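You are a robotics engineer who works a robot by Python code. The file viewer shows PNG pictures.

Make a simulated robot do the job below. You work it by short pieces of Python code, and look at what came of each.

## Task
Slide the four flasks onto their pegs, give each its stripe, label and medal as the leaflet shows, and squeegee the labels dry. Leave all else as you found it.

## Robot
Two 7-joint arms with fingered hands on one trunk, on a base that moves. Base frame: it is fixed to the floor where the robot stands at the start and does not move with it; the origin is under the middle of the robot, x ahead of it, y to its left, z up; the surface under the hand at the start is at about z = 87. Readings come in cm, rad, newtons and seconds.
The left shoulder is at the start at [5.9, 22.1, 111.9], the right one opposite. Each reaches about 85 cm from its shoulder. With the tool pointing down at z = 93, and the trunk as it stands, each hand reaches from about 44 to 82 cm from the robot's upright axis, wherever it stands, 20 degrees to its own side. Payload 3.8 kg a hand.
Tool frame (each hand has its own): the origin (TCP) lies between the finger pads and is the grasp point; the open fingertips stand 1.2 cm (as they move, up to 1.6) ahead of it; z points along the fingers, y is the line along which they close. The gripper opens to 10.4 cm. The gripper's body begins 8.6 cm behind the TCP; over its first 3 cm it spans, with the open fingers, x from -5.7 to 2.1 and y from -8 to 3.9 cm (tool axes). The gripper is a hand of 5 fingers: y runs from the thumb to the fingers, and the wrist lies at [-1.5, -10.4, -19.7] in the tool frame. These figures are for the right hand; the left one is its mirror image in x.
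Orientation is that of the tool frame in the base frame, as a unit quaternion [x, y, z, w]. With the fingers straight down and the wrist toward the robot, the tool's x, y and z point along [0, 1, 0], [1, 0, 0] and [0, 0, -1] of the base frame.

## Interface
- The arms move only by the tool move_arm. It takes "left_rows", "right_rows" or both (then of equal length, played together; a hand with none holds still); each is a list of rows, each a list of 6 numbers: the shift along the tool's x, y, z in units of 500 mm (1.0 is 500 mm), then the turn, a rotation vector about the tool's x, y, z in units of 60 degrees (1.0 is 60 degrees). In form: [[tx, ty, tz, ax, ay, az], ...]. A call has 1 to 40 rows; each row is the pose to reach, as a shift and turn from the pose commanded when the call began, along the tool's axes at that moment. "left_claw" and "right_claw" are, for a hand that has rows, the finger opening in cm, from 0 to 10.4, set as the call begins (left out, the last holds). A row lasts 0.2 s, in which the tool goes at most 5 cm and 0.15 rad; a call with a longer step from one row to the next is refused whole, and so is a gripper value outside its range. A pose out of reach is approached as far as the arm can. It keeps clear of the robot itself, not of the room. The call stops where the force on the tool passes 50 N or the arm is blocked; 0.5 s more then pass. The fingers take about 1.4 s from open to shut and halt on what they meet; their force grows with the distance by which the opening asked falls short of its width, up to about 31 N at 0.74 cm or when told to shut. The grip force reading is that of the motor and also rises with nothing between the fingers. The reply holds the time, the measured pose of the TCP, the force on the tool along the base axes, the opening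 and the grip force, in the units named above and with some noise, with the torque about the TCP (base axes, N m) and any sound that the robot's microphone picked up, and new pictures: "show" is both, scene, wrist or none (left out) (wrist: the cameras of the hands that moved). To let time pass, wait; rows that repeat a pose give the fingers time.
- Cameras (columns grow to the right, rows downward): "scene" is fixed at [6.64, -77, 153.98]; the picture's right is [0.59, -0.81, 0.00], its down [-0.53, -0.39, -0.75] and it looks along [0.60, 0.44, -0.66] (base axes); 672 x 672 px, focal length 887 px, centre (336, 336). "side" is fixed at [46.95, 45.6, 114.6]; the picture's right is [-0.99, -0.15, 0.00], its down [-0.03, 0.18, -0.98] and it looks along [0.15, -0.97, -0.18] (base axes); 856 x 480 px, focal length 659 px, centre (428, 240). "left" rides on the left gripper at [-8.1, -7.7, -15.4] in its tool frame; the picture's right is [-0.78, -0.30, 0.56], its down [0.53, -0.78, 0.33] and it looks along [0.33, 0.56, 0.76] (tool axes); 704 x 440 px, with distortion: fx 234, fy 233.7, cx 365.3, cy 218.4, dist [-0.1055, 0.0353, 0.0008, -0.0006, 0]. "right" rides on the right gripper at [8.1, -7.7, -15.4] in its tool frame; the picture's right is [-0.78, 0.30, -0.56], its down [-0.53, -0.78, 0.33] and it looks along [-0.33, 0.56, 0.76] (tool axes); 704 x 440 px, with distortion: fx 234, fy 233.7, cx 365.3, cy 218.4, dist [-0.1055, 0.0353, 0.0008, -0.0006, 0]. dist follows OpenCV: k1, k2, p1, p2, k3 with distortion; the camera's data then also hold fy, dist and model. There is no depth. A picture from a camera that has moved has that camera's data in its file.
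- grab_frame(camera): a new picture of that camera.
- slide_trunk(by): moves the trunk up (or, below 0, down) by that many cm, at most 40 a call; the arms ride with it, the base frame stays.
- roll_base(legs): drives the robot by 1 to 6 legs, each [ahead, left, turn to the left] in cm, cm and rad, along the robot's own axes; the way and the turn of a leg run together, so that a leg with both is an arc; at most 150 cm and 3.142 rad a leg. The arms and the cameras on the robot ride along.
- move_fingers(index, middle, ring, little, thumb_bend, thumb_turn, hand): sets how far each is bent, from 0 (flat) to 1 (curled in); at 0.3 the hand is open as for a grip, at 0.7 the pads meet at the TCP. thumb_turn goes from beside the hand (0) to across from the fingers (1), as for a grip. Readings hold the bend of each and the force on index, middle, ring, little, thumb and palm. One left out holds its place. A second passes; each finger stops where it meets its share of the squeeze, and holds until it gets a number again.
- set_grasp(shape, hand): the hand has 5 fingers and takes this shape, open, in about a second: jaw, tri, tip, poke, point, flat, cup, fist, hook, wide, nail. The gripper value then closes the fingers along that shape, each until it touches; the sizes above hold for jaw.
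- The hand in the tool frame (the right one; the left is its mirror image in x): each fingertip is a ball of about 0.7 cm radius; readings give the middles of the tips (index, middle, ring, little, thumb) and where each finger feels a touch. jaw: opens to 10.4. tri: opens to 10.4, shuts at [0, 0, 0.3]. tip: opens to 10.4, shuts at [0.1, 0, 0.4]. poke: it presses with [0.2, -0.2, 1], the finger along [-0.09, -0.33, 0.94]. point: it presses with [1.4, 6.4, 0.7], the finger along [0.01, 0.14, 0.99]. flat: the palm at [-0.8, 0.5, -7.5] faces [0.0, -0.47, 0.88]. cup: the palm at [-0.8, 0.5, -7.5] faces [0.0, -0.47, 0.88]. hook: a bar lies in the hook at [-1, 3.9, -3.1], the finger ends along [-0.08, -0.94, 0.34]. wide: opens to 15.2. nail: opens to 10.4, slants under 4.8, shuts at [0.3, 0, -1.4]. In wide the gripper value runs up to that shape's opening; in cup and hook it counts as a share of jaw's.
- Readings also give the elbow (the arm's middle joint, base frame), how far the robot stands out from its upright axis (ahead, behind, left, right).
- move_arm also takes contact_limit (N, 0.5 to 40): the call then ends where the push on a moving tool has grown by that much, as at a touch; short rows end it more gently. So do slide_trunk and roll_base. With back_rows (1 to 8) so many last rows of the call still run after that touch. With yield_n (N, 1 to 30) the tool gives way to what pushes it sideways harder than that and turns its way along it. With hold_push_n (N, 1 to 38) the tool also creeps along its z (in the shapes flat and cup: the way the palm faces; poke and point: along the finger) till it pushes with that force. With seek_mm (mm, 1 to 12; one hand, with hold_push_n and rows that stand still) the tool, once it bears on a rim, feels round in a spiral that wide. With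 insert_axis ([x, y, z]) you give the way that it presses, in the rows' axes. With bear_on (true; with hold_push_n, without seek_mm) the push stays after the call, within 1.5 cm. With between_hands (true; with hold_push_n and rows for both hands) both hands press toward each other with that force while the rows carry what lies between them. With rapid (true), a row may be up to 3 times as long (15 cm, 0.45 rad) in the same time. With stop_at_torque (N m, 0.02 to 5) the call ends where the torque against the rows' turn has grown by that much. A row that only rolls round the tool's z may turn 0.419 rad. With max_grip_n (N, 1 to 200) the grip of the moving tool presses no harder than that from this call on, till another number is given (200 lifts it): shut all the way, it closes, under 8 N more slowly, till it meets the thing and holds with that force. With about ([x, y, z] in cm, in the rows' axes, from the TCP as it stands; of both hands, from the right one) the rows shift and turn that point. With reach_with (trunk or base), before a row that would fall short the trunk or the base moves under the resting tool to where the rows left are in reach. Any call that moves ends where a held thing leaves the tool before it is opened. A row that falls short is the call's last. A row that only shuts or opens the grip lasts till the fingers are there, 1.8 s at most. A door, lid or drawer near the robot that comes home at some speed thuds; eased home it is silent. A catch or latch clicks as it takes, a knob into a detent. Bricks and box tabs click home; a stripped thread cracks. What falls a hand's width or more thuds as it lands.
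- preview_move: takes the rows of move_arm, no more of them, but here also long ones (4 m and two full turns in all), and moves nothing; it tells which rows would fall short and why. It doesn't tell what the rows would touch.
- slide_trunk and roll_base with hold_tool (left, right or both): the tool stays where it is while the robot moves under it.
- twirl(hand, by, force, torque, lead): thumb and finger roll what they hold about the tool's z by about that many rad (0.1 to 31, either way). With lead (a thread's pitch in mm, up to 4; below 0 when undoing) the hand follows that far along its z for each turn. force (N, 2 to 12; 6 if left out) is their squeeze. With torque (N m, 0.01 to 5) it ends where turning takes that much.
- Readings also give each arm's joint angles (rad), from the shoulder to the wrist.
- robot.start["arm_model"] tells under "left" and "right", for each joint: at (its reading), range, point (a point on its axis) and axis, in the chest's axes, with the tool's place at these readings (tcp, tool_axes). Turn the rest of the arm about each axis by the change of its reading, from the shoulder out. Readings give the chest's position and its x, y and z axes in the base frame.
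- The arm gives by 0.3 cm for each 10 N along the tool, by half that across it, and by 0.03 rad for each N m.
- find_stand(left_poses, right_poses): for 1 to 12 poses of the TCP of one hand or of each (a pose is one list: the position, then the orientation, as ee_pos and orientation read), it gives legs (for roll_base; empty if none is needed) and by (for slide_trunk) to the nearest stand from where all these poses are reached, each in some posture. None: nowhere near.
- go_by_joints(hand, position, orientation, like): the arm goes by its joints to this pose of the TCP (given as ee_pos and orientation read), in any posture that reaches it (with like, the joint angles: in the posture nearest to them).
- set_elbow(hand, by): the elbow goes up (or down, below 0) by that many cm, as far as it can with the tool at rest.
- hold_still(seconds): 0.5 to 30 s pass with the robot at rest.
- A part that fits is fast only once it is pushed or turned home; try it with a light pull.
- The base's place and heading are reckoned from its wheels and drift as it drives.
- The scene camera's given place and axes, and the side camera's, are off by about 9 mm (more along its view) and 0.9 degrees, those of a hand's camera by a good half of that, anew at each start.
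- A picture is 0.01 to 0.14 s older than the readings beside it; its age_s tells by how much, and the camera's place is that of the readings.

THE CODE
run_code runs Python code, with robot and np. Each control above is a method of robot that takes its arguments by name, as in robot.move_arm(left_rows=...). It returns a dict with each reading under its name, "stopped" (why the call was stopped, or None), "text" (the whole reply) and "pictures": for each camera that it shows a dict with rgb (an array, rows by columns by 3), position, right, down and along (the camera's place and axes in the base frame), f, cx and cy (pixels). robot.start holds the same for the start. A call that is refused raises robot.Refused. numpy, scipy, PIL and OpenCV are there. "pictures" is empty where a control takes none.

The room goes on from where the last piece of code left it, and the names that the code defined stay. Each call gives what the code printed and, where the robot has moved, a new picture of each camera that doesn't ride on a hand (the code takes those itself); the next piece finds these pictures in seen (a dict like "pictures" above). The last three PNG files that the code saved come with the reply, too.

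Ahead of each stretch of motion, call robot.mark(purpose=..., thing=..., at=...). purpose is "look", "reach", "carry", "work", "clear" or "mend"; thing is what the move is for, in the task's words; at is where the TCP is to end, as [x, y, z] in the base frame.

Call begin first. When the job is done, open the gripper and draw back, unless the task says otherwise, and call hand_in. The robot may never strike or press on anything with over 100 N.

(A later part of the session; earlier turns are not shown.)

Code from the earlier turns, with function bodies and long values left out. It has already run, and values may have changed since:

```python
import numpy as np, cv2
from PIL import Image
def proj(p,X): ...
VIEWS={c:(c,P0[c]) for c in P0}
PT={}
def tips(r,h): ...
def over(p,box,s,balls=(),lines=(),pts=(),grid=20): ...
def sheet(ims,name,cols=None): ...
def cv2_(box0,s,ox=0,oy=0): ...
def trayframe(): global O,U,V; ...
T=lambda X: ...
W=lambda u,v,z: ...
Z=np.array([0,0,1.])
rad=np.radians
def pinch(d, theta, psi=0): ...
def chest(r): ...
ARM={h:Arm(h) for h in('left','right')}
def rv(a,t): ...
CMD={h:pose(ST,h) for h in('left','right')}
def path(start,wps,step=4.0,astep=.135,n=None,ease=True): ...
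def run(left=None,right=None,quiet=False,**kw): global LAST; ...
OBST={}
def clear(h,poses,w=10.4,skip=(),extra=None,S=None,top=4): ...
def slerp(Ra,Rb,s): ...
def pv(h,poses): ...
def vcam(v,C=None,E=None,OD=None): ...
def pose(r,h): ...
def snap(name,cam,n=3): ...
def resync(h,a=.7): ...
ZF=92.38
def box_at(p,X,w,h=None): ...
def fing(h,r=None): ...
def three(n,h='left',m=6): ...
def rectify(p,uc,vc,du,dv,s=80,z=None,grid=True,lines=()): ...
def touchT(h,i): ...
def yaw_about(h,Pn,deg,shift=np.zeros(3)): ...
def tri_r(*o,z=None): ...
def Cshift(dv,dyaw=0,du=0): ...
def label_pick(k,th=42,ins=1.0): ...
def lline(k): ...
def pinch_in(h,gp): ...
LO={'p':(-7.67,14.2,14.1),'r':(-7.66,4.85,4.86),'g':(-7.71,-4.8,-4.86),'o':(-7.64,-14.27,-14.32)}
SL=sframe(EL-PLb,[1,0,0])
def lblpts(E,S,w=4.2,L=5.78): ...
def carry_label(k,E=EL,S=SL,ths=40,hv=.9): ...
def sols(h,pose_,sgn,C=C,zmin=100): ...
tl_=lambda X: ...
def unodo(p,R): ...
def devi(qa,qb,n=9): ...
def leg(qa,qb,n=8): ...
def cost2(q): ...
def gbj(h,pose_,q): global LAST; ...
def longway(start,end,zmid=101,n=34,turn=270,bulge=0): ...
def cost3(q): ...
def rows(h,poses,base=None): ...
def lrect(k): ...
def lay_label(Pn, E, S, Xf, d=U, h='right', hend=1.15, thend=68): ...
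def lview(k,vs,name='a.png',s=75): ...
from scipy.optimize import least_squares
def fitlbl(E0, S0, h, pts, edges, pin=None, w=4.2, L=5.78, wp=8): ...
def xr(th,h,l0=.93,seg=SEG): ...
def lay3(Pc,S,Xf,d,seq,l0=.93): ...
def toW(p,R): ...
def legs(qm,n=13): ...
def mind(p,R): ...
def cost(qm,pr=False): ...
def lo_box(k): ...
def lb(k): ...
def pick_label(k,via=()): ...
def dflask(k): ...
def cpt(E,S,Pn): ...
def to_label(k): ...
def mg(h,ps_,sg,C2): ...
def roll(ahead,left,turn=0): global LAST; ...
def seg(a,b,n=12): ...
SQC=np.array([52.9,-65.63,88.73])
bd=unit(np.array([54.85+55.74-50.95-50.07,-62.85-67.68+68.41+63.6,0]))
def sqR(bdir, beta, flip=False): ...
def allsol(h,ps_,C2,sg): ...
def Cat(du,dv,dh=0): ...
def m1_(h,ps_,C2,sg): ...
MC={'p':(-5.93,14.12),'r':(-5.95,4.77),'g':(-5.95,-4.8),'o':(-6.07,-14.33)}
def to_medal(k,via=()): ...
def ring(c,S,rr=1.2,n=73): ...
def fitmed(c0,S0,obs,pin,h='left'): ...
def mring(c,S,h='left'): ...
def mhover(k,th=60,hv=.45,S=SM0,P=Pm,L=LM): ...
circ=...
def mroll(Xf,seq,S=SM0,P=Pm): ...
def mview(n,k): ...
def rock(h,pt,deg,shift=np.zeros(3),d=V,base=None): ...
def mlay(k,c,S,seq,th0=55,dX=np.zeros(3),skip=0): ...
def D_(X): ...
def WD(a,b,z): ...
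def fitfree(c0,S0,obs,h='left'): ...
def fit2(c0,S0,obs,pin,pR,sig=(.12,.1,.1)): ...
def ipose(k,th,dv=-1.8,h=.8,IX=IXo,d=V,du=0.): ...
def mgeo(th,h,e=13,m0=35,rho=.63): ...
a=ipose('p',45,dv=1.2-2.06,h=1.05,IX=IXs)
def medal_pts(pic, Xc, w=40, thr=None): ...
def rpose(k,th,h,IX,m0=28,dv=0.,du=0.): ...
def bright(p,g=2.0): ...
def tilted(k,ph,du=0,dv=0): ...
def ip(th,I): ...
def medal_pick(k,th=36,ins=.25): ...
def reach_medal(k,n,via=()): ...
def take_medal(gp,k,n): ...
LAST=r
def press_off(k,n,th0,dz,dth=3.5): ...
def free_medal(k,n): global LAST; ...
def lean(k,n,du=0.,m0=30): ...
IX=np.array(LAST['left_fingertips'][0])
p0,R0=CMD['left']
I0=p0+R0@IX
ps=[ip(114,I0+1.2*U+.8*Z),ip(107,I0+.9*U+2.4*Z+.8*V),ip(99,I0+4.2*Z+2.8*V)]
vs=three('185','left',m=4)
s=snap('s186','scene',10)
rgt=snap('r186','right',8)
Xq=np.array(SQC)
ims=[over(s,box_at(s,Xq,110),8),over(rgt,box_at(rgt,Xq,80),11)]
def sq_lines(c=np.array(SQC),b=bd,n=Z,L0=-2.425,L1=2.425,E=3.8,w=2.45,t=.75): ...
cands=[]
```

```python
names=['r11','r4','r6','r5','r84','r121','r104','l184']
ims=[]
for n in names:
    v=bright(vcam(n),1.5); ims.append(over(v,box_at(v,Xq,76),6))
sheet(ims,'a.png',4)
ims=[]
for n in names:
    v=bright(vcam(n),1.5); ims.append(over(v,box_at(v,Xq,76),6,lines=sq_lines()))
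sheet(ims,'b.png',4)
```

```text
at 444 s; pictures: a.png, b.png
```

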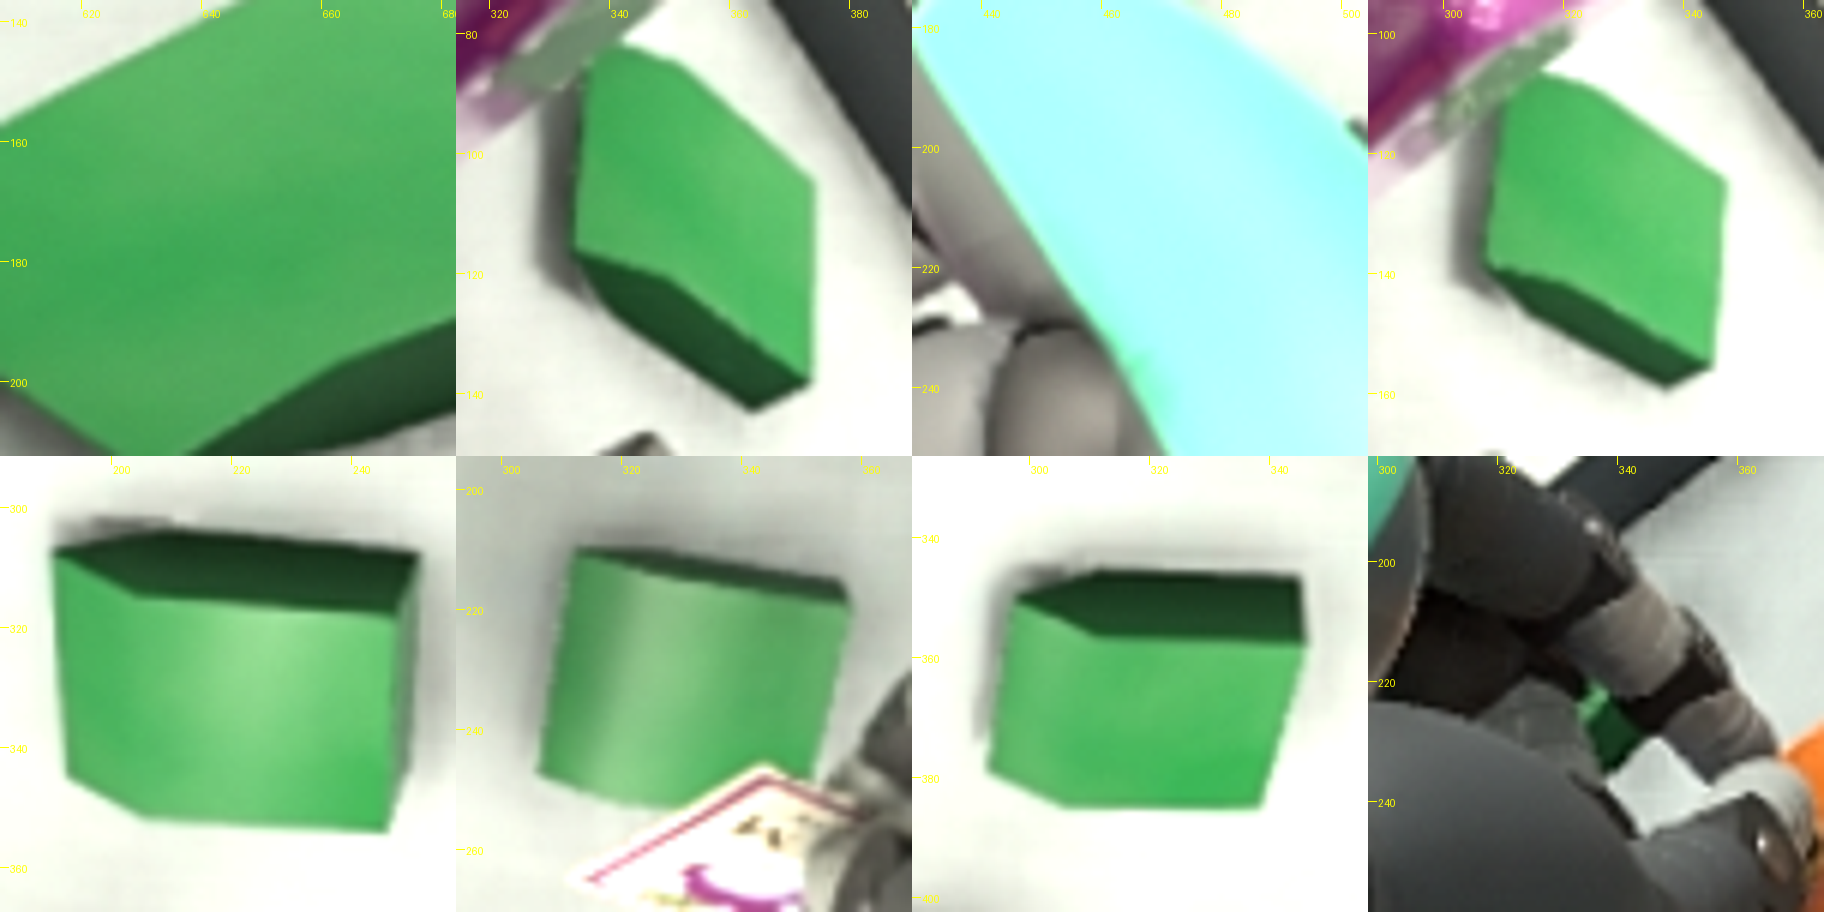

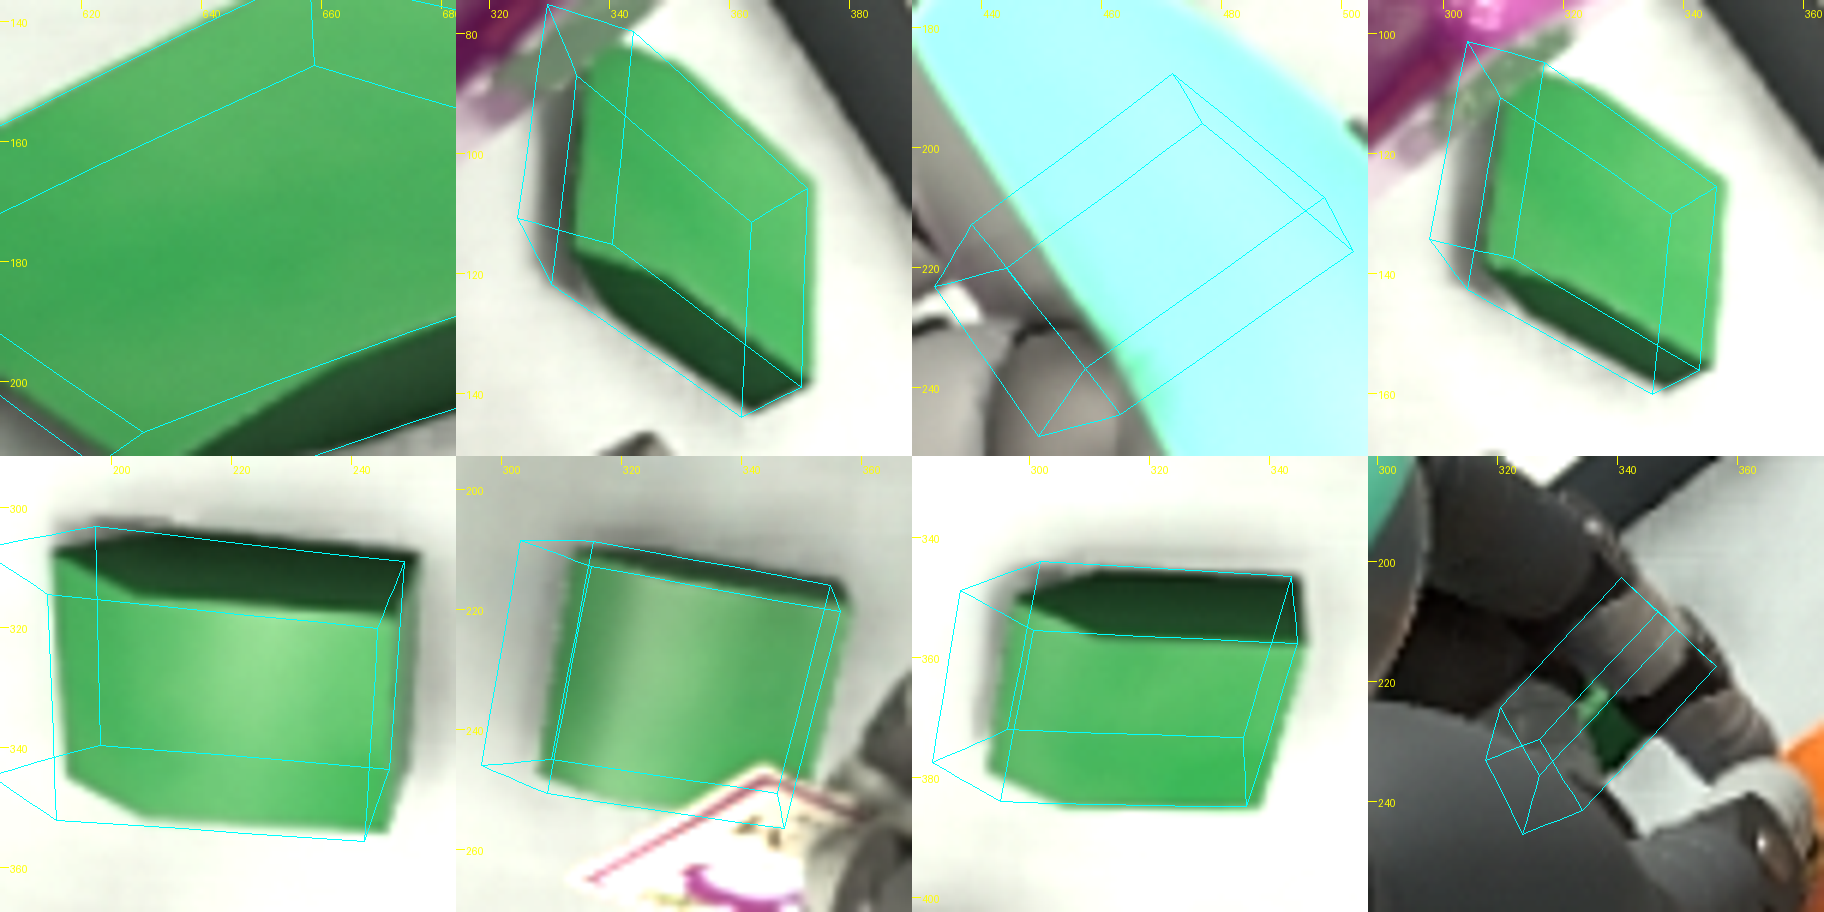

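```python
def tile(n,i):
    v=vcam(n); b=box_at(v,Xq,76); return v,cv2_(b[:2],6,(i%4)*456,(i//4)*456)
O=[]
v,c=tile('r84',4); O.append((v,[(('E',-1,0),c(52,549)),(('L1',-1,1),c(137,596)),(('L1',-1,-1),c(170,530)),(('L0',-1,1),c(397,617)),(('L0',-1,-1),c(420,552)),(('E',1,0),c(67,776)),(('L1',1,1),c(145,818)),(('L0',1,1),c(387,832))],.25))
v,c=tile('r104',6); O.append((v,[(('E',-1,0),c(1012,597)),(('L1',-1,1),c(1097,636)),(('L1',-1,-1),c(1100,570)),(('L0',-1,1),c(1307,645)),(('L0',-1,-1),c(1300,578)),(('E',1,0),c(988,770)),(('L1',1,1),c(1065,807)),(('L0',1,1),c(1261,808))],.25))
v,c=tile('r4',1); O.append((v,[(('E',1,0),c(573,248)),(('L1',1,1),c(668,277)),(('L1',1,-1),c(620,322)),(('L0',1,1),c(812,382)),(('L0',1,-1),c(752,412)),(('L1',-1,1),c(680,66)),(('L0',-1,1),c(814,185))],.25))
b_=box_at(s,Xq,110); c=cv2_(b_[:2],8)
O.append((s,[(('L0',1,1),c(165,513)),(('L0',-1,1),c(625,693)),(('L0',1,-1),c(145,596)),(('L0',-1,-1),c(598,775)),(('E',1,0),c(304,178)),(('E',-1,0),c(742,339))],.02))
def res(x):
    cx,cy,a,L,Lb,w,t=x[:7]; b=np.array([np.cos(a),np.sin(a),0]); s_=np.cross(Z,b); c0=np.array([cx,cy,87.95+t]); o=[]
    for i,(v,pts,sg) in enumerate(O):
        dx=x[7+3*i:10+3*i]; o+=list(dx/sg)
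        for (nm,sy,sz),uv in pts:
            X=c0+{'E':L,'L0':-L,'L1':L-Lb}[nm]*b+sy*w*s_+sz*t*Z; o+=list((proj(v,X+dx)-np.array(uv).ravel())/.6)
    return np.array(o)
f=least_squares(res,np.r_[52.9,-65.63,.15,2.65,1.4,2.45,.75,np.zeros(12)]); print(f.x.round(2),np.sqrt(np.mean(f.fun**2)))
cx,cy,a,SL,SLb,Sw,St=f.x[:7]; SQC=np.array([cx,cy,87.95+St]); bd=np.array([np.cos(a),np.sin(a),0]); print(T(SQC),np.degrees(a))
def sql(c=None,b=None,n=Z): return sq_lines(SQC if c is None else c,bd if b is None else b,n,-SL,SL-SLb,SL,Sw,St)
sheet([over(s,box_at(s,Xq,110),8,lines=sql())],'b.png')
```

```text
[ 53.03 -65.66   0.18   2.72   1.57   2.48   0.73  -0.1   -0.    -0.08  -0.07   0.09   0.08  -0.14  -0.28   0.01   0.     0.     0.  ] 0.5732021730456752
Traceback (most recent call last):
  File "code303", line 17, in <module>
    cx,cy,a,SL,SLb,Sw,St=f.x[:7]; SQC=np.array([cx,cy,87.95+St]); bd=np.array([np.cos(a),np.sin(a),0]); print(T(SQC),np.degrees(a))
                                                                                                              ~^^^^^
  File "code9", line 13, in <lambda>
    T=lambda X:np.array([(X-O)@U,(X-O)@V,X[2]])
                          ~^~
ValueError: setting an array element with a sequence. The requested array has an inhomogeneous shape after 2 dimensions. The detected shape was (4, 3) + inhomogeneous part.
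at 444 s; pictures: none, as the robot has not moved
```

```python
import linecache,re
OBS_SQ=O
hits=[]
for i in range(1,304):
    for ln in linecache.getlines(f'code{i}'):
        if re.search(r'(^|[;\s,(])O\s*(=|,\w+=)[^=]',ln): hits.append((i,ln.strip()[:220]))
print(hits)
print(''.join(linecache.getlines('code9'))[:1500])
O2=PT['m1'][:2]-(-9.47)*U[:2]-29.80*V[:2]; print(O2)
```

```text
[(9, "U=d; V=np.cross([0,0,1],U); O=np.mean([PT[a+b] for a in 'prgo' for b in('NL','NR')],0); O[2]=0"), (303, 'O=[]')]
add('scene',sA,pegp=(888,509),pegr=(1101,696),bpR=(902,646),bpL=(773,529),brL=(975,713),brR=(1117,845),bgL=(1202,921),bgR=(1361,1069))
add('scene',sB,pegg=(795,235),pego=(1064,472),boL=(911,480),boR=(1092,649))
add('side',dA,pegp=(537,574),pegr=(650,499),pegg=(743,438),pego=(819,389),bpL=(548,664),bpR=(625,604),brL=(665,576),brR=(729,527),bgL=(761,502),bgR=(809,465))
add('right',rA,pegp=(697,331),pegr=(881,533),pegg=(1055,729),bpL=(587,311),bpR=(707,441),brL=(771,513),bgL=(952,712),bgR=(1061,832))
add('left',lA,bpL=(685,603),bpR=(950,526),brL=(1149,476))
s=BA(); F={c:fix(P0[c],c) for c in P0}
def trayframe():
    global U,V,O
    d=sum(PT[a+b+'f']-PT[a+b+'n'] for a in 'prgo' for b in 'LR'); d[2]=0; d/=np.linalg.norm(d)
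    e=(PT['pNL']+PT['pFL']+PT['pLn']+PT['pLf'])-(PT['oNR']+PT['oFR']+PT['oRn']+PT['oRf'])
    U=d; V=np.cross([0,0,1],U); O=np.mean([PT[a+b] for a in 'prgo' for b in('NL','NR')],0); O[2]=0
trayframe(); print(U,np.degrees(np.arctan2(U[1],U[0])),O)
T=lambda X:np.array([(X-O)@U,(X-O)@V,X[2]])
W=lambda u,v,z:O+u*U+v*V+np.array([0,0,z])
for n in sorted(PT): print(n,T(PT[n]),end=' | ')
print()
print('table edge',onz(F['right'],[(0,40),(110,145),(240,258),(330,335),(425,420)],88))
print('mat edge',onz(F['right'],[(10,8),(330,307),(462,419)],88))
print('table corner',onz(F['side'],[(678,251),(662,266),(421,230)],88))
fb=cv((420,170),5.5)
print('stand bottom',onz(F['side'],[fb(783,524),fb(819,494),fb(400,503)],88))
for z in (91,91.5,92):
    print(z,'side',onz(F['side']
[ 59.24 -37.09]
at 444 s; pictures: none, as the robot has not moved
```

```python
O=np.r_[O2,0.]; print(T(PT['m2']),T(PT['m4']))
cx,cy,a,SL,SLb,Sw,St=f.x[:7]; SQC=np.array([cx,cy,87.95+St]); bd=np.array([np.cos(a),np.sin(a),0]); print(T(SQC),np.degrees(a),np.degrees(np.arctan2(U[1],U[0])))
def sql(c=None,b=None,n=Z): return sq_lines(SQC if c is None else c,bd if b is None else b,n,-SL,SL-SLb,SL,Sw,St)
sheet([over(s,box_at(s,Xq,110),8,lines=sql())],'b.png')
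print({k:(T(v[0]).round(1),v[2].round(1)) for k,v in OBST.items()})
print(LAST['text'][-1500:])
```

```text
[-12.71  30.52  93.  ] [-19.24  31.33  93.  ]
[  1.46 -29.2   88.68] 10.030076092964789 -15.118377482920918
{'table': (array([10.1, 30.1, 86. ]), array([35.3, 92. ,  2. ])), 'wall': (array([ 0.9,  0.1, 90.5]), array([ 0.8, 19.4,  2.5])), 'tray': (array([-8.9,  0.1, 88.8]), array([10.4, 19.4,  0.9])), 'disp': (array([-8.8, 31.8, 90.4]), array([11.7,  1.9,  2.4])), 'lstand': (array([  4.6, -41. ,  89.4]), array([11.7,  2.4,  1.5])), 'squeegee': (array([  1.3, -29.2,  88.8]), array([2.4, 2.4, 0.8])), 'leaflet': (array([ 16. ,  14.7, 101.5]), array([14.9, 21. ,  0.3])), 'fr': (array([-9.8,  4.7, 90.7]), array([2.8, 1.6, 6.2])), 'nr': (array([-2. ,  4.7, 90.7]), array([1.1, 1.1, 1.8])), 'fp': (array([-9.8, 14.2, 90.7]), array([2.8, 1.6, 6.2])), 'np': (array([-2. , 14.2, 90.7]), array([1.1, 1.1, 1.8])), 'fg': (array([-9.8, -4.7, 90.7]), array([2.8, 1.6, 6.2])), 'ng': (array([-2. , -4.7, 90.7]), array([1.1, 1.1, 1.8])), 'fo': (array([ -9.8, -14.2,  90.7]), array([2.8, 1.6, 6.2])), 'no': (array([ -2. , -14.2,  90.7]), array([1.1, 1.1, 1.8]))}
clock: 443.6
left_ee_pos: [50.27, -45.4, 97.46]
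left_orientation: [0.988, -0.13, -0.009, 0.078]
left_wrist_force: [-0.1, -0.1, -0.9]
left_wrist_torque: [0.0, -0.01, 0.01]
left_grip_width: 0.62
left_gripper_force: 0.1
left_shape: fingers
left_bend: [0.55, 0.93, 0.95, 0.97, 0.77, 1.0]
left_finger forces: [0.0, 0.0, 0.0, 0.0, 0.0, 0.1]
left_fingertips: [[-0.02, 2.59, 0.38], [0.78, -0.2, -4.75], [2.49, -0.73, -5.67], [3.75, -0.84, -6.21], [-0.44, 0.63, -0.33]]
left_joint angles: [1.527, 0.33, -1.168, 1.361, 1.932, -1.347, -0.925]
left_elbow: [33.05, -10.07, 107.32]
right_ee_pos: [46.03, -81.98, 101.88]
right_orientation: [0.997, 0.076, 0.0, 0.002]
right_wrist_force: [-0.5, -0.1, -0.5]
right_wrist_torque: [0.01, -0.05, -0.02]
right_grip_width: 4.9
right_gripper_force: 0.1
right_shape: fingers
right_bend: [0.47, 1.0, 1.0, 1.0, 0.54, 1.0]
right_finger forces: [0.0, 0.0, 0.0, 0.0, 0.1, 0.1]
right_fingertips: [[0.57, 3.72, 0.38], [-0.95, -0.3, -5.85], [-2.48, -0.48, -6.59], [-3.59, -0.47, -7.07], [0.03, -2.72, 0.27]]
right_joint angles: [2.613, 1.375, -2.217, 2.051, -1.939, 1.991, -1.19]
right_elbow: [16.45, -90.33, 116.9]
left joints allow a turn about the tool's z of: [1.047, -4.014]
trunk travel left (down, up): [-20.2, 25.4]
robot x, y, heading: [0.81, -40.98, 0.063]
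stands out: [60.6, 33.3, 36.7, 57.4]
chest position: [2.87, -40.98, 112.71]
chest axes: [[0.9836, 0.0612, -0.1698], [-0.0621, 0.9981, 0.0003], [0.1695, 0.0103, 0.9855]]
at 444 s; pictures: b.png
```

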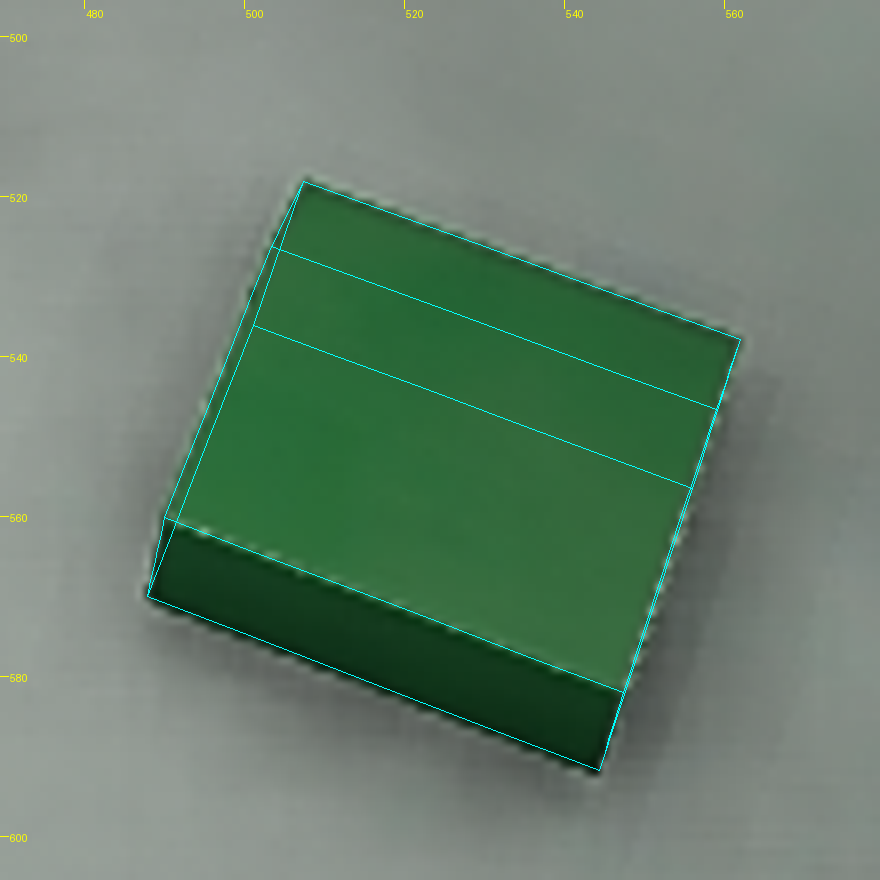

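```python
C=chest(LAST); B0=np.r_[LAST['robot x, y, heading'][:2],0]
EDG=np.array([2.37,0,.52])
def sq_pick(h=0.): return (SQC+.35*bd+np.array([0,0,89.2+h-SQC[2]]),sqR(bd,0))
def stroke(k,u,beta=45,h=0.,E=None,roll=0.):
    E=EDG if E is None else E; R=rv(U,rad(roll))[0]@sqR(-U,beta); return (W(u,LO[k][1],ZF+h)-R@E,R)
for du,dv in ((0,0),(-4,0),(-8,0),(-8,5),(-12,0),(-12,6)):
    C2=Cat(du,dv); print(du,dv,'pick',allsol('right',sq_pick(),C2,1))
    for beta in (45,):
        print('   ',[(k,m1_('right',stroke(k,-13.8,beta),C2,1),m1_('right',stroke(k,-6.6,beta),C2,1)) for k in 'ogrp'])
    print('   ',allsol('right',stroke('o',-13.8),C2,1),allsol('right',stroke('p',-6.6),C2,1))
print(ARM['right'].lo,ARM['right'].hi)
```

```text
0 0 pick (0.33, [2.2, 0.7, -2.2, 1.8, -1.7, 1.7, -0.7])
    [('o', -1, 0.11), ('g', 0.14, 0.32), ('r', 0.45, 0.46), ('p', 0.4, 0.39)]
    None (0.39, [2.1, -0.0, -2.0, 1.5, -2.3, 0.8, -2.6])
-4 0 pick (0.34, [2.2, 0.7, -2.2, 1.7, -1.7, 1.6, -0.8])
    [('o', 0.01, 0.2), ('g', 0.24, 0.38), ('r', 0.45, 0.43), ('p', 0.41, 0.35)]
    (0.01, [2.6, 0.8, -2.5, 2.5, -2.7, 0.7, -2.4]) (0.35, [2.2, -0.0, -2.2, 1.4, -2.2, 0.6, -2.6])
-8 0 pick (0.38, [2.1, 0.6, -2.1, 1.5, -1.8, 1.6, -0.9])
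    [('o', 0.14, 0.25), ('g', 0.34, 0.31), ('r', 0.46, 0.36), ('p', 0.39, 0.3)]
    (0.14, [2.4, 1.0, -2.4, 2.4, -2.6, 0.7, -2.7]) (0.3, [2.2, -0.1, -2.3, 1.3, -2.0, 0.5, -2.7])
-8 5 pick (0.38, [2.1, 0.8, -2.1, 1.6, -1.9, 1.6, -1.0])
    [('o', 0.06, 0.32), ('g', 0.22, 0.26), ('r', 0.4, 0.35), ('p', 0.46, 0.35)]
    (0.06, [1.0, 1.3, -1.0, 2.5, -2.4, 0.9, 2.9]) (0.35, [2.2, 0.1, -2.2, 1.5, -2.2, 0.5, -2.7])
-12 0 pick (0.42, [2.0, 0.6, -2.1, 1.2, -1.8, 1.6, -1.0])
    [('o', 0.2, 0.33), ('g', 0.37, 0.25), ('r', 0.42, 0.29), ('p', 0.35, 0.27)]
    (0.2, [1.0, 1.0, -0.9, 2.2, -2.4, 1.0, 2.8]) (0.27, [1.4, -0.0, -1.1, 1.1, -2.6, 1.0, 2.7])
-12 6 pick (0.43, [2.0, 0.7, -2.1, 1.4, -1.8, 1.6, -1.1])
    [('o', 0.19, 0.44), ('g', 0.28, 0.28), ('r', 0.39, 0.29), ('p', 0.41, 0.26)]
    (0.19, [1.1, 1.3, -1.0, 2.3, -2.3, 0.8, 2.8]) (0.26, [2.2, 0.1, -2.3, 1.4, -2.1, 0.4, -2.7])
[-1.15 -0.4  -2.57  0.03 -2.86 -2.01 -3.  ] [2.97 2.57 2.57 2.51 2.86 2.01 3.  ]
at 444 s; pictures: none, as the robot has not moved
```

```python
resync('right',1.0); CMD['right']=pose(LAST,'right')
a0=np.degrees(np.arctan2(bd[1],bd[0])); a1=np.degrees(np.arctan2(-U[1],-U[0])); print(a0,a1)
def yawR(a,beta): return sqR(np.array([np.cos(rad(a)),np.sin(rad(a)),0]),beta)
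def route(beta,order='ogrp'):
    s0=stroke(order[0],-13.8,beta,h=2.0); pk=sq_pick(); ks=[sq_pick(6),pk,sq_pick(4)]
    for f_,hh in ((.25,7),(.5,9),(.75,8)):
        X=pk[0]+(s0[0]-pk[0])*f_; X[2]=89.2+hh+2; ks.append((X,yawR(a0+(a1-a0)*f_,beta*f_**2)))
    for k in order: ks+=[stroke(k,-13.8,beta,h=1.5),stroke(k,-13.8,beta),stroke(k,-6.8,beta),stroke(k,-6.8,beta,h=1.5)]
    return ks
for beta in (45,38):
    for order in ('ogrp','prgo'):
        ks=route(beta,order); print(beta,order,len(ks),pv('right',ks)[:700])
```

```text
10.030076092964789 164.88162251707908
45 ogrp 22 right hand would fall short: row 7, 8, 9, 22 (row 7: joint 4 at its end (1 is at the shoulder); short by 3.8 cm and 0.489 rad; the last pose is in reach with the trunk moved by 5.0 cm; with reach_with the robot looks for a place from which the rows are in reach)
45 prgo 22 right hand would fall short: row 6, 7, 8, 9, 10, 11, 19, 20 (row 6: the arm would meet the other arm; short by 8.0 cm and 0.506 rad; another posture of the arm reaches the last pose; with reach_with the robot looks for a place from which the rows are in reach)
38 ogrp 22 right hand would fall short: row 7, 8, 19, 21, 22 (row 7: joint 4 at its end (1 is at the shoulder); short by 2.4 cm and 0.297 rad; the last pose is in reach with the trunk moved by 5.0 cm; with reach_with the robot looks for a place from which the rows are in reach)
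38 prgo 22 right hand would fall short: row 6, 7, 8, 9, 10, 11, 19, 20 (row 6: the arm would meet the other arm; short by 7.8 cm and 0.471 rad; another posture of the arm reaches the last pose; with reach_with the robot looks for a place from which the rows are in reach)
at 444 s; pictures: scene, side
```

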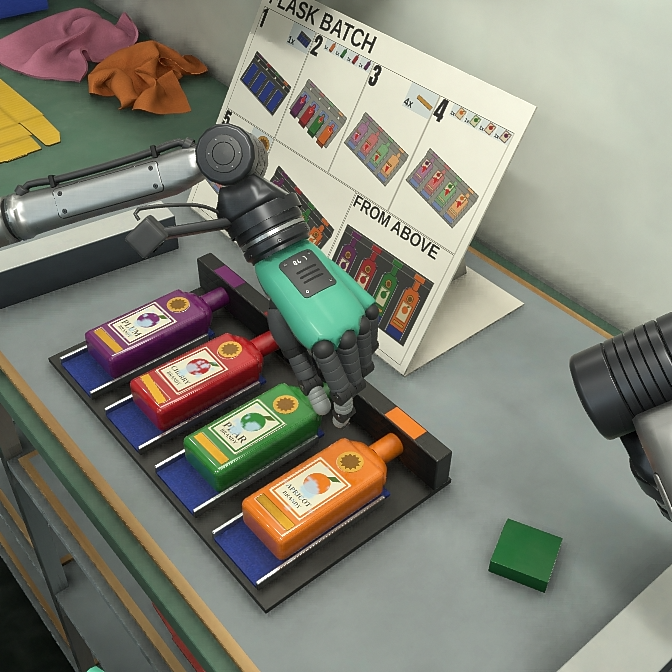

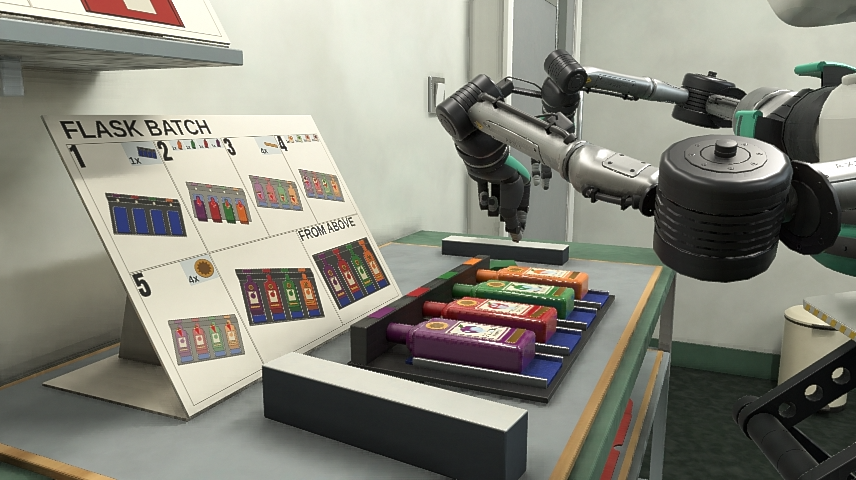

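```python
for du in (8,10,13):
    ks=[(p+du*U,R) for p,R in route(45)]
    lp=(W(-14+du,40,104),pinch(V,75)); L=[lp]*len(ks)
    r=robot.preview_move(right_rows=rows('right',ks),left_rows=rows('left',L)); print(du,' '.join(l for l in r['text'].split('\n') if 'fingertips' not in l)[:600])
```

```text
8 left hand would fall short: row 1, 2, 3, 4, 5, 6, 7, 8, 9, 10, 11, 12, 13, 14, 15, 16, 17, 18, 19, 20, 21, 22 (row 1: joint 6 at its end (1 is at the shoulder); short by 11.5 cm and 0.087 rad; no clear posture reaches the last pose from here; it does with the base 20.0 cm ahead and 0.0 to the left; it does with the tool turned by [0.262, -0.436, -0.087] rad about the base axes; with reach_with the robot looks for a place from which the rows are in reach)
10 left hand would fall short: row 1, 2, 3, 4, 5, 6, 7, 8, 9, 10, 11, 12, 13, 14, 15, 16, 17, 18, 19, 20, 21, 22 (row 1: the arm is stretched; short by 14.3 cm and 0.122 rad; no clear posture reaches the last pose from here; it does with the base 20.0 cm ahead and 0.0 to the left; with reach_with the robot looks for a place from which the rows are in reach)
13 left hand would fall short: row 1, 2, 3, 4, 5, 6, 7, 8, 9, 10, 11, 12, 13, 14, 15, 16, 17, 18, 19, 20, 21, 22 (row 1: the arm is stretched; short by 18.2 cm and 0.157 rad; no clear posture reaches the last pose from here; it does with the base 20.0 cm ahead and 0.0 to the left; with reach_with the robot looks for a place from which the rows are in reach) right hand would fall short: row 22 (row 22: joint 7 at its end (1 is at the shoulder); short by 0.3 cm and 0.0 rad; the last pose is in reach with the trunk moved by -10.0 cm; with reach_with the robot looks for a place from which the rows ar
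at 444 s; pictures: scene, side
```

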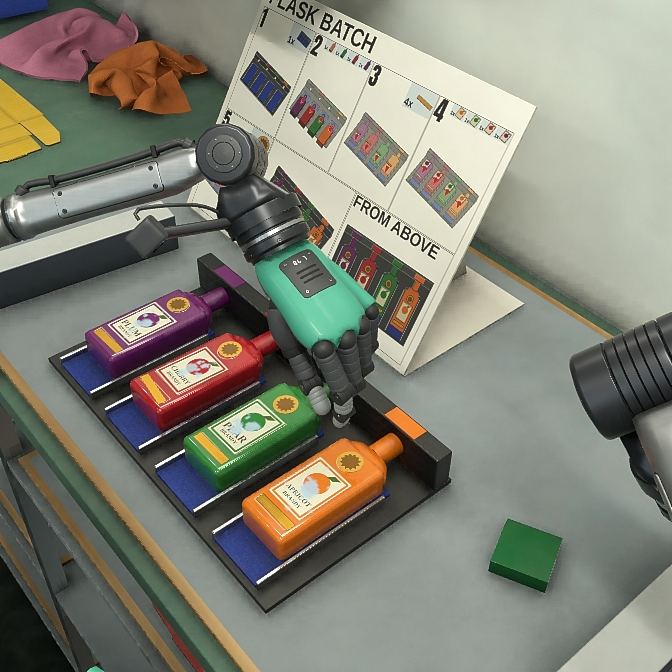

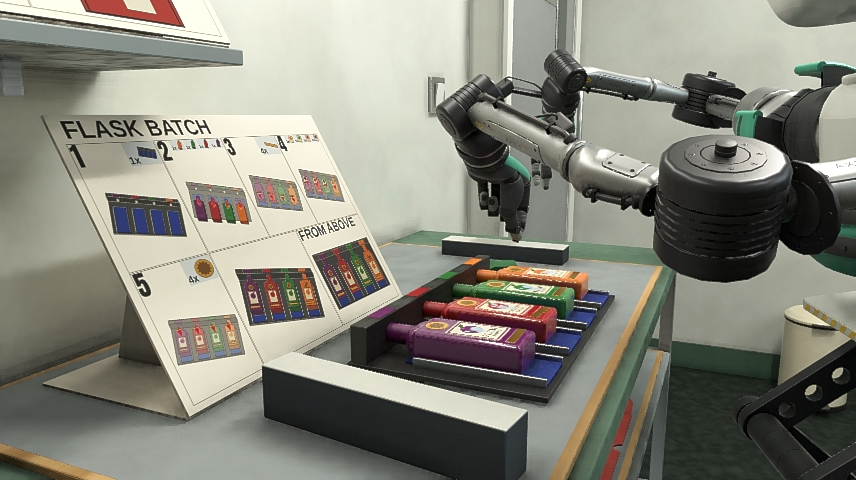

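```python
du=9; ks=[(p+du*U,R) for p,R in route(45)]; lp=(W(-29+du,33,105),pinch(V,62))
r=robot.preview_move(right_rows=rows('right',ks),left_rows=rows('left',[lp]*len(ks))); t=' '.join(l for l in r['text'].split('\n') if 'fingertips' not in l); print(t[:400])
assert 'every row' in t
robot.mark(purpose='reach',thing='squeegee',at=list(np.round(CMD['right'][0]-9*U,1)))
r=roll(-8.55,2.9); resync('left',.9); resync('right',.9)
rgt=snap('r187','right',6); lf=snap('l187','left',6); s=snap('s187','scene',4)
sheet([over(rgt,box_at(rgt,SQC,110),7,lines=sql()),rectify(lf,-9,-12,10,10,77,z=ZF+.05,lines=[lo_box('o'),lo_box('g')])],'b.png')
```

```text
every row is in reach
[  0.81 -40.98   0.06] [ -7.77 -38.48   0.06] None
left T [-15.66 -10.65  97.55] dcmd [-0.21 -0.03  0.05] ang 0.19 F [-1.6, -0.3, -0.2] Tq [-0.01, -0.01, 0.02] w 0.62 g 0.1 ff [0.0, 0.0, 0.0, 0.0, 0.0, 0.1] q [ 1.53  0.33 -1.17  1.36  1.93 -1.35 -0.93]
right T [-10.11 -46.87 102.21] dcmd [-0.1   0.01  0.17] ang 0.14 F [-0.1, -0.3, -0.3] Tq [-0.04, 0.0, 0.03] w 4.9 g 0.1 ff [0.0, 0.0, 0.1, 0.0, 0.0, 0.0] q [ 2.61  1.38 -2.22  2.05 -1.94  1.99 -1.19]
clock 445.1 stopped None []
at 445 s; pictures: scene, side, b.png
```

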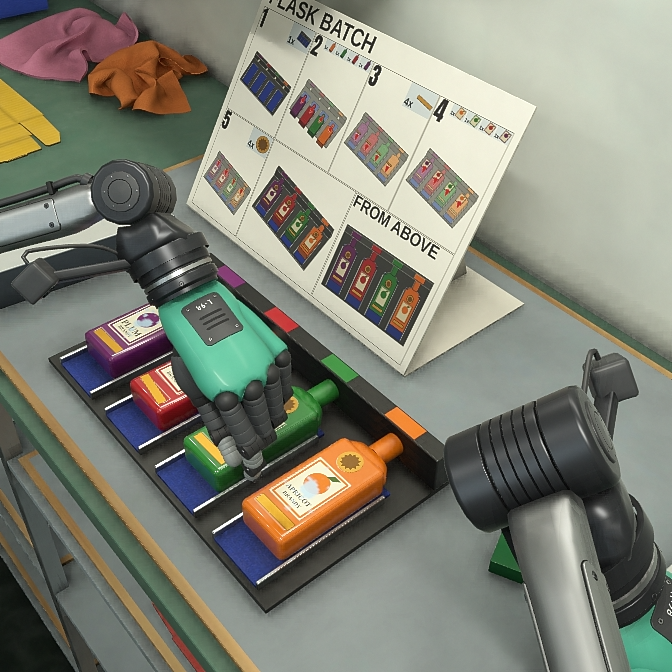

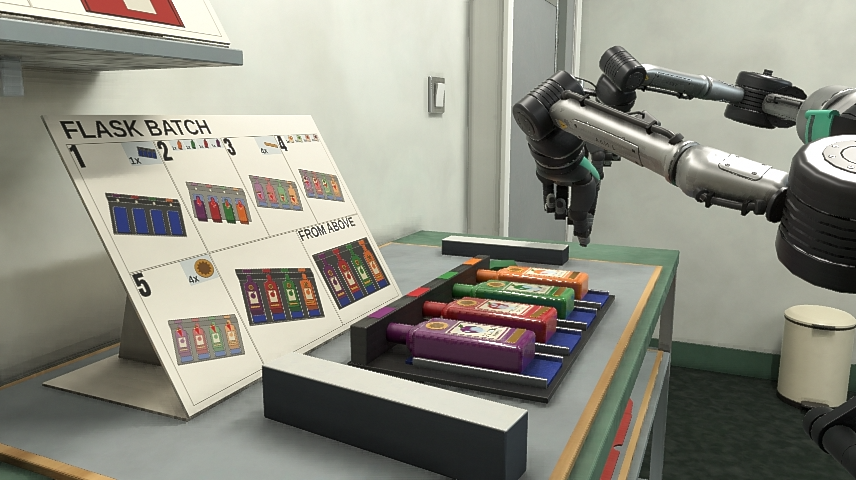

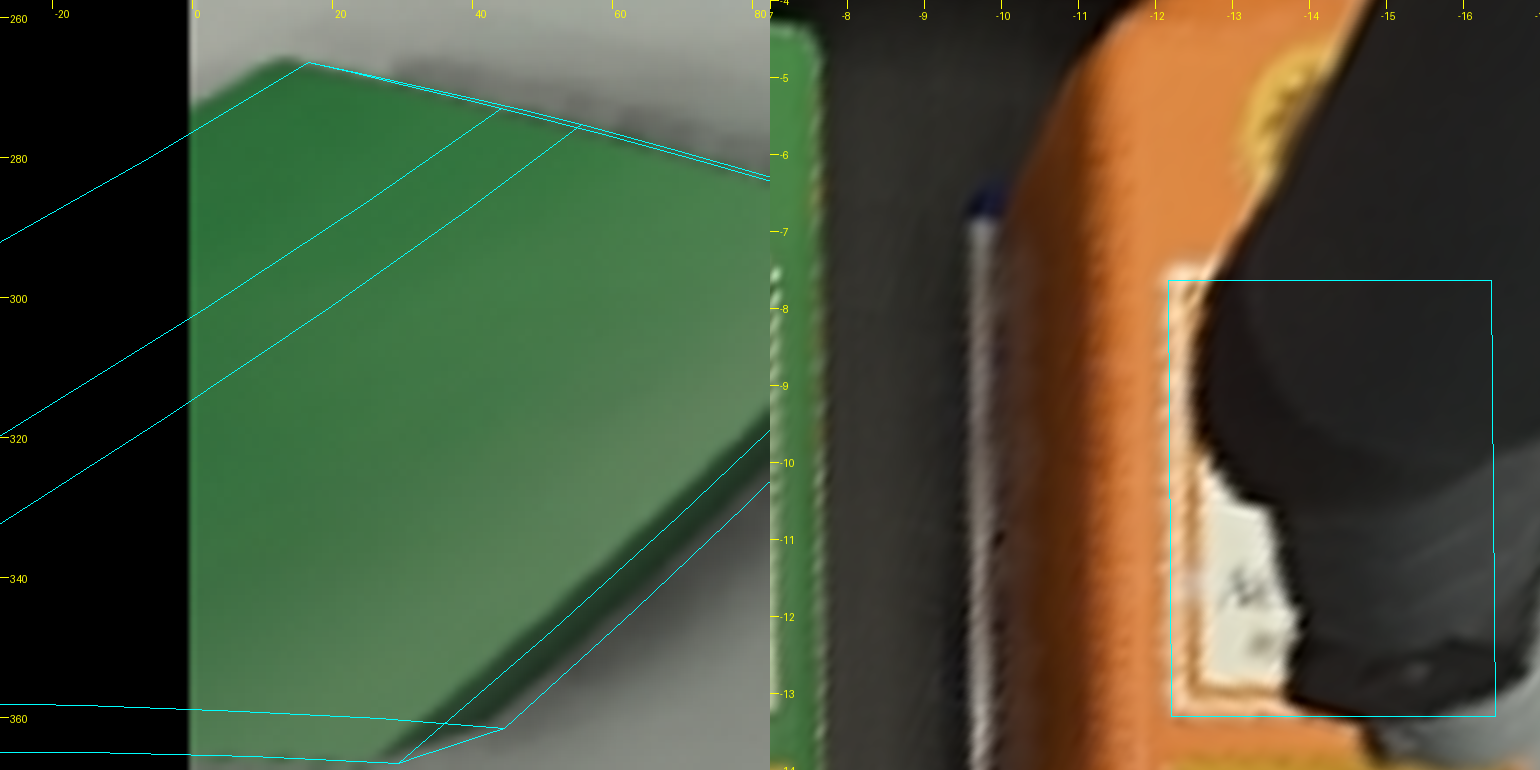

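```python
OFR=.15*U
def sq_pick(h=0.): return (SQC+OFR+.35*bd+np.array([0,0,89.2+h-SQC[2]]),sqR(bd,0))
pre=sq_pick(2.6)
robot.mark(purpose='reach',thing='squeegee',at=list(np.round(sq_pick()[0],1)))
LAST=robot.set_grasp(shape='jaw',hand='right')
lp=(W(-29,33,105),pinch(V,62)); pl,Rl=CMD['left']
L=path(CMD['left'],[(pl+4*Z+5*V-2*U,slerp(Rl,lp[1],.12)),lp],step=4.4); n=len(L)
Rr=path(CMD['right'],[sq_pick(8),pre],n=n)
clear('right',Rr,w=7.5); clear('left',L,w=6)
r=robot.preview_move(right_rows=rows('right',Rr),left_rows=rows('left',L)); t=' '.join(l for l in r['text'].split('\n') if 'fingertips' not in l); print(n,t[:300]); assert 'every row' in t
r=run(left=L,right=Rr,right_claw=7.2,left_claw=6); print(r['right_fingertips'],r['right_shape'])
rgt=snap('r188','right',6); s=snap('s188','scene',4); d=snap('d188','side',4)
t_=tips(r,'right'); print([(np.array([(x-SQC)@bd,(x-SQC)@np.cross(Z,bd),x[2]])).round(2) for x in t_])
sheet([over(rgt,box_at(rgt,SQC,110),7,lines=sql(SQC+OFR)),over(s,box_at(s,SQC+Z,140),5.5,lines=sql(),balls=[(x-OFR,.7) for x in t_])],'b.png')
```

```text
clear right 13 rows [(2.03, 'squeegee', 12, (0.0, -4.4, 0.2)), (2.7, 'table', 12, (-1.1, 4.4, 0.4)), (3.66, 'lstand', 12, (-2.8, 4.4, 0.0)), (4.75, 'wall', 12, (0.0, -4.3, -1.8))]
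clear left 13 rows [(5.22, 'fg', 0, (-0.0, -3.7, 0.2)), (6.11, 'fo', 0, (1.1, 3.7, 0.4)), (7.9, 'tray', 0, (-0.0, -3.7, 0.2)), (8.78, 'fr', 0, (-0.0, -3.7, 0.2))]
13 every row is in reach
left T [-28.93  32.88 104.98] dcmd [ 0.04 -0.13 -0.02] ang 0.22 F [-0.3, -0.2, 0.7] Tq [0.0, -0.01, -0.02] w 5.95 g 0.1 ff [0.0, 0.0, 0.0, 0.1, 0.0, 0.0] q [ 1.81  1.05 -1.23  1.42  1.72 -1.96 -1.45]
right T [  2.12 -29.07  91.71] dcmd [ 0.18 -0.07 -0.09] ang 0.12 F [0.7, 0.1, -0.2] Tq [0.03, 0.01, 0.0] w 7.12 g 0.0 ff [0.1, 0.0, 0.0, 0.1, 0.0, 0.1] q [ 2.07  0.64 -2.1   1.4  -1.79  1.66 -0.99]
clock 449.6 stopped None []
[[0.62, 4.3, 0.38], [-1.15, 4.29, 0.4], [-2.81, 4.4, -0.03], [-4.21, 4.54, -1.27], [-0.05, -4.47, 0.29]] jaw
[array([ 1.27, -4.46, 91.32]), array([-0.5 , -4.45, 91.3 ]), array([-2.16, -4.57, 91.73]), array([-3.56, -4.71, 92.97]), array([ 0.6 ,  4.31, 91.43])]
at 450 s; pictures: scene, side, b.png
```

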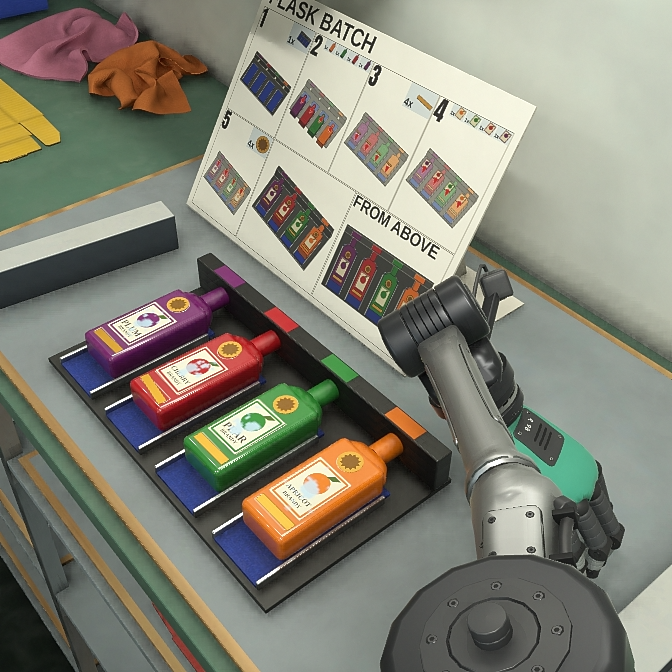

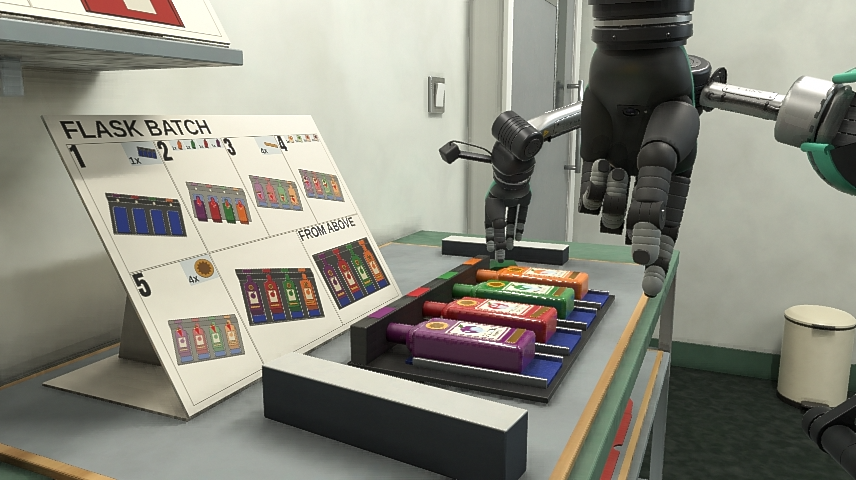

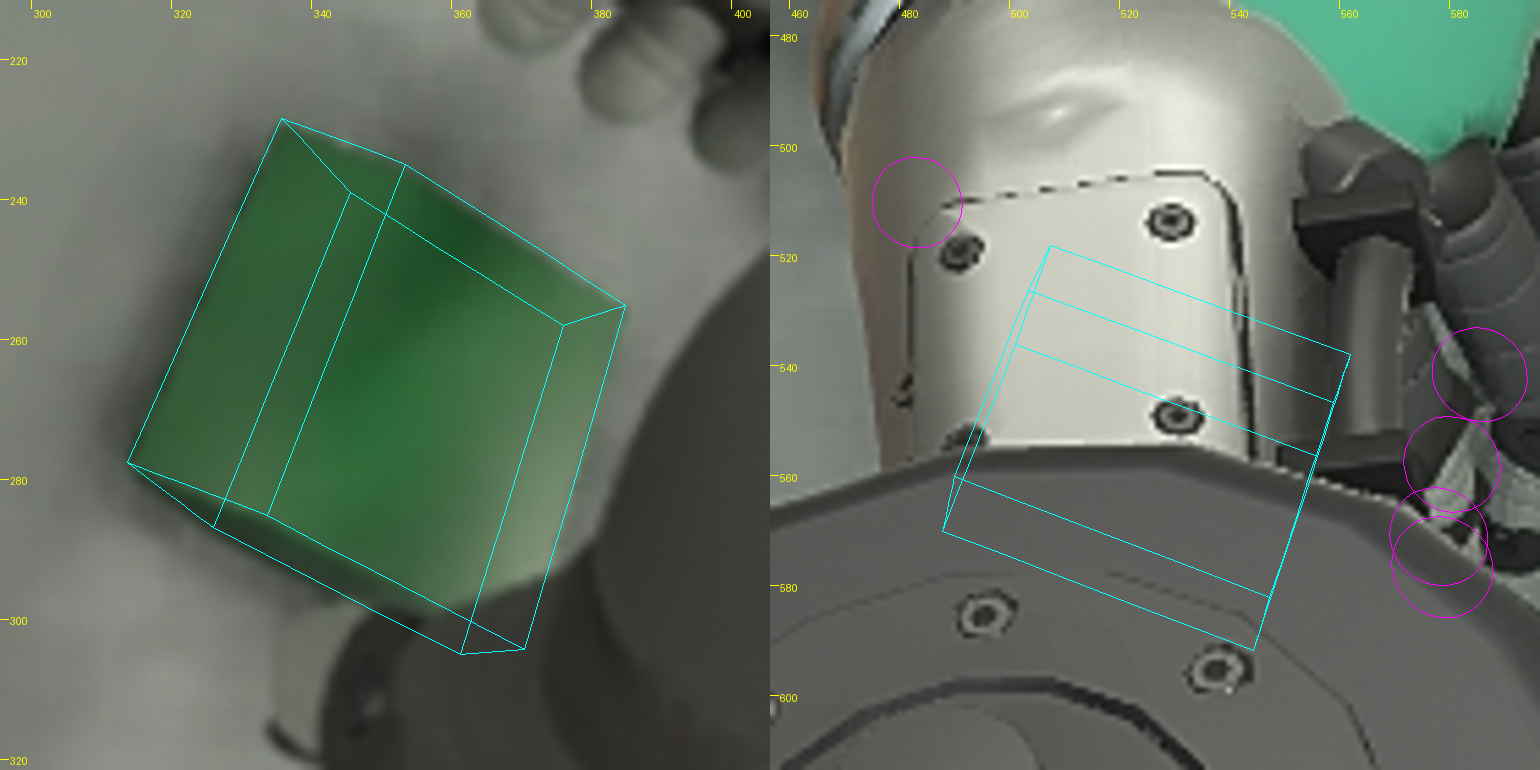

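```python
resync('right',.7)
def sq_pick(h=0.): return (SQC+OFR+.3*bd+np.array([0,0,89.22+h-SQC[2]]),sqR(bd,0))
gp=sq_pick()
robot.mark(purpose='reach',thing='squeegee',at=list(np.round(gp[0],1)))
r=run(right=[sq_pick(1.5),sq_pick(.6),sq_pick(.15),gp],right_claw=6.2)
r=run(right=[gp],right_claw=0,max_grip_n=200); print(r['right_fingertips'],r['right_touch'])
rgt=snap('r189','right',6)
sheet([over(rgt,box_at(rgt,SQC,110),7,lines=sql(SQC+OFR)),over(rgt,box_at(rgt,SQC,110),7)],'b.png')
```

```text
right T [  1.89 -29.12  89.14] dcmd [-0.   -0.05 -0.08] ang 0.17 F [1.9, -0.8, 1.3] Tq [-0.02, 0.02, -0.01] w 6.13 g 0.1 ff [0.1, 0.4, 0.0, 0.1, 0.1, 0.0] q [ 2.03  0.64 -2.11  1.4  -1.81  1.63 -0.96]
clock 450.8 stopped None []
right T [  1.89 -29.11  89.14] dcmd [-0.   -0.04 -0.08] ang 0.12 F [-0.1, 0.4, -0.5] Tq [0.01, -0.04, 0.01] w 3.88 g 31.0 ff [17.0, 8.8, 4.2, 0.0, 29.8, 0.0] q [ 2.03  0.64 -2.11  1.4  -1.81  1.63 -0.96]
clock 452.4 stopped None []
[[0.56, 2.97, 0.39], [-1.12, 2.89, 0.37], [-2.82, 2.8, 0.17], [-4.27, 2.52, -1.13], [0.07, -3.05, 0.31]] [[0.54, 2.5, 0.42], [-1.13, 2.39, 0.5], [-2.74, 2.46, 0.01], None, [0.16, -2.45, 0.38]]
at 452 s; pictures: scene, side, b.png
```

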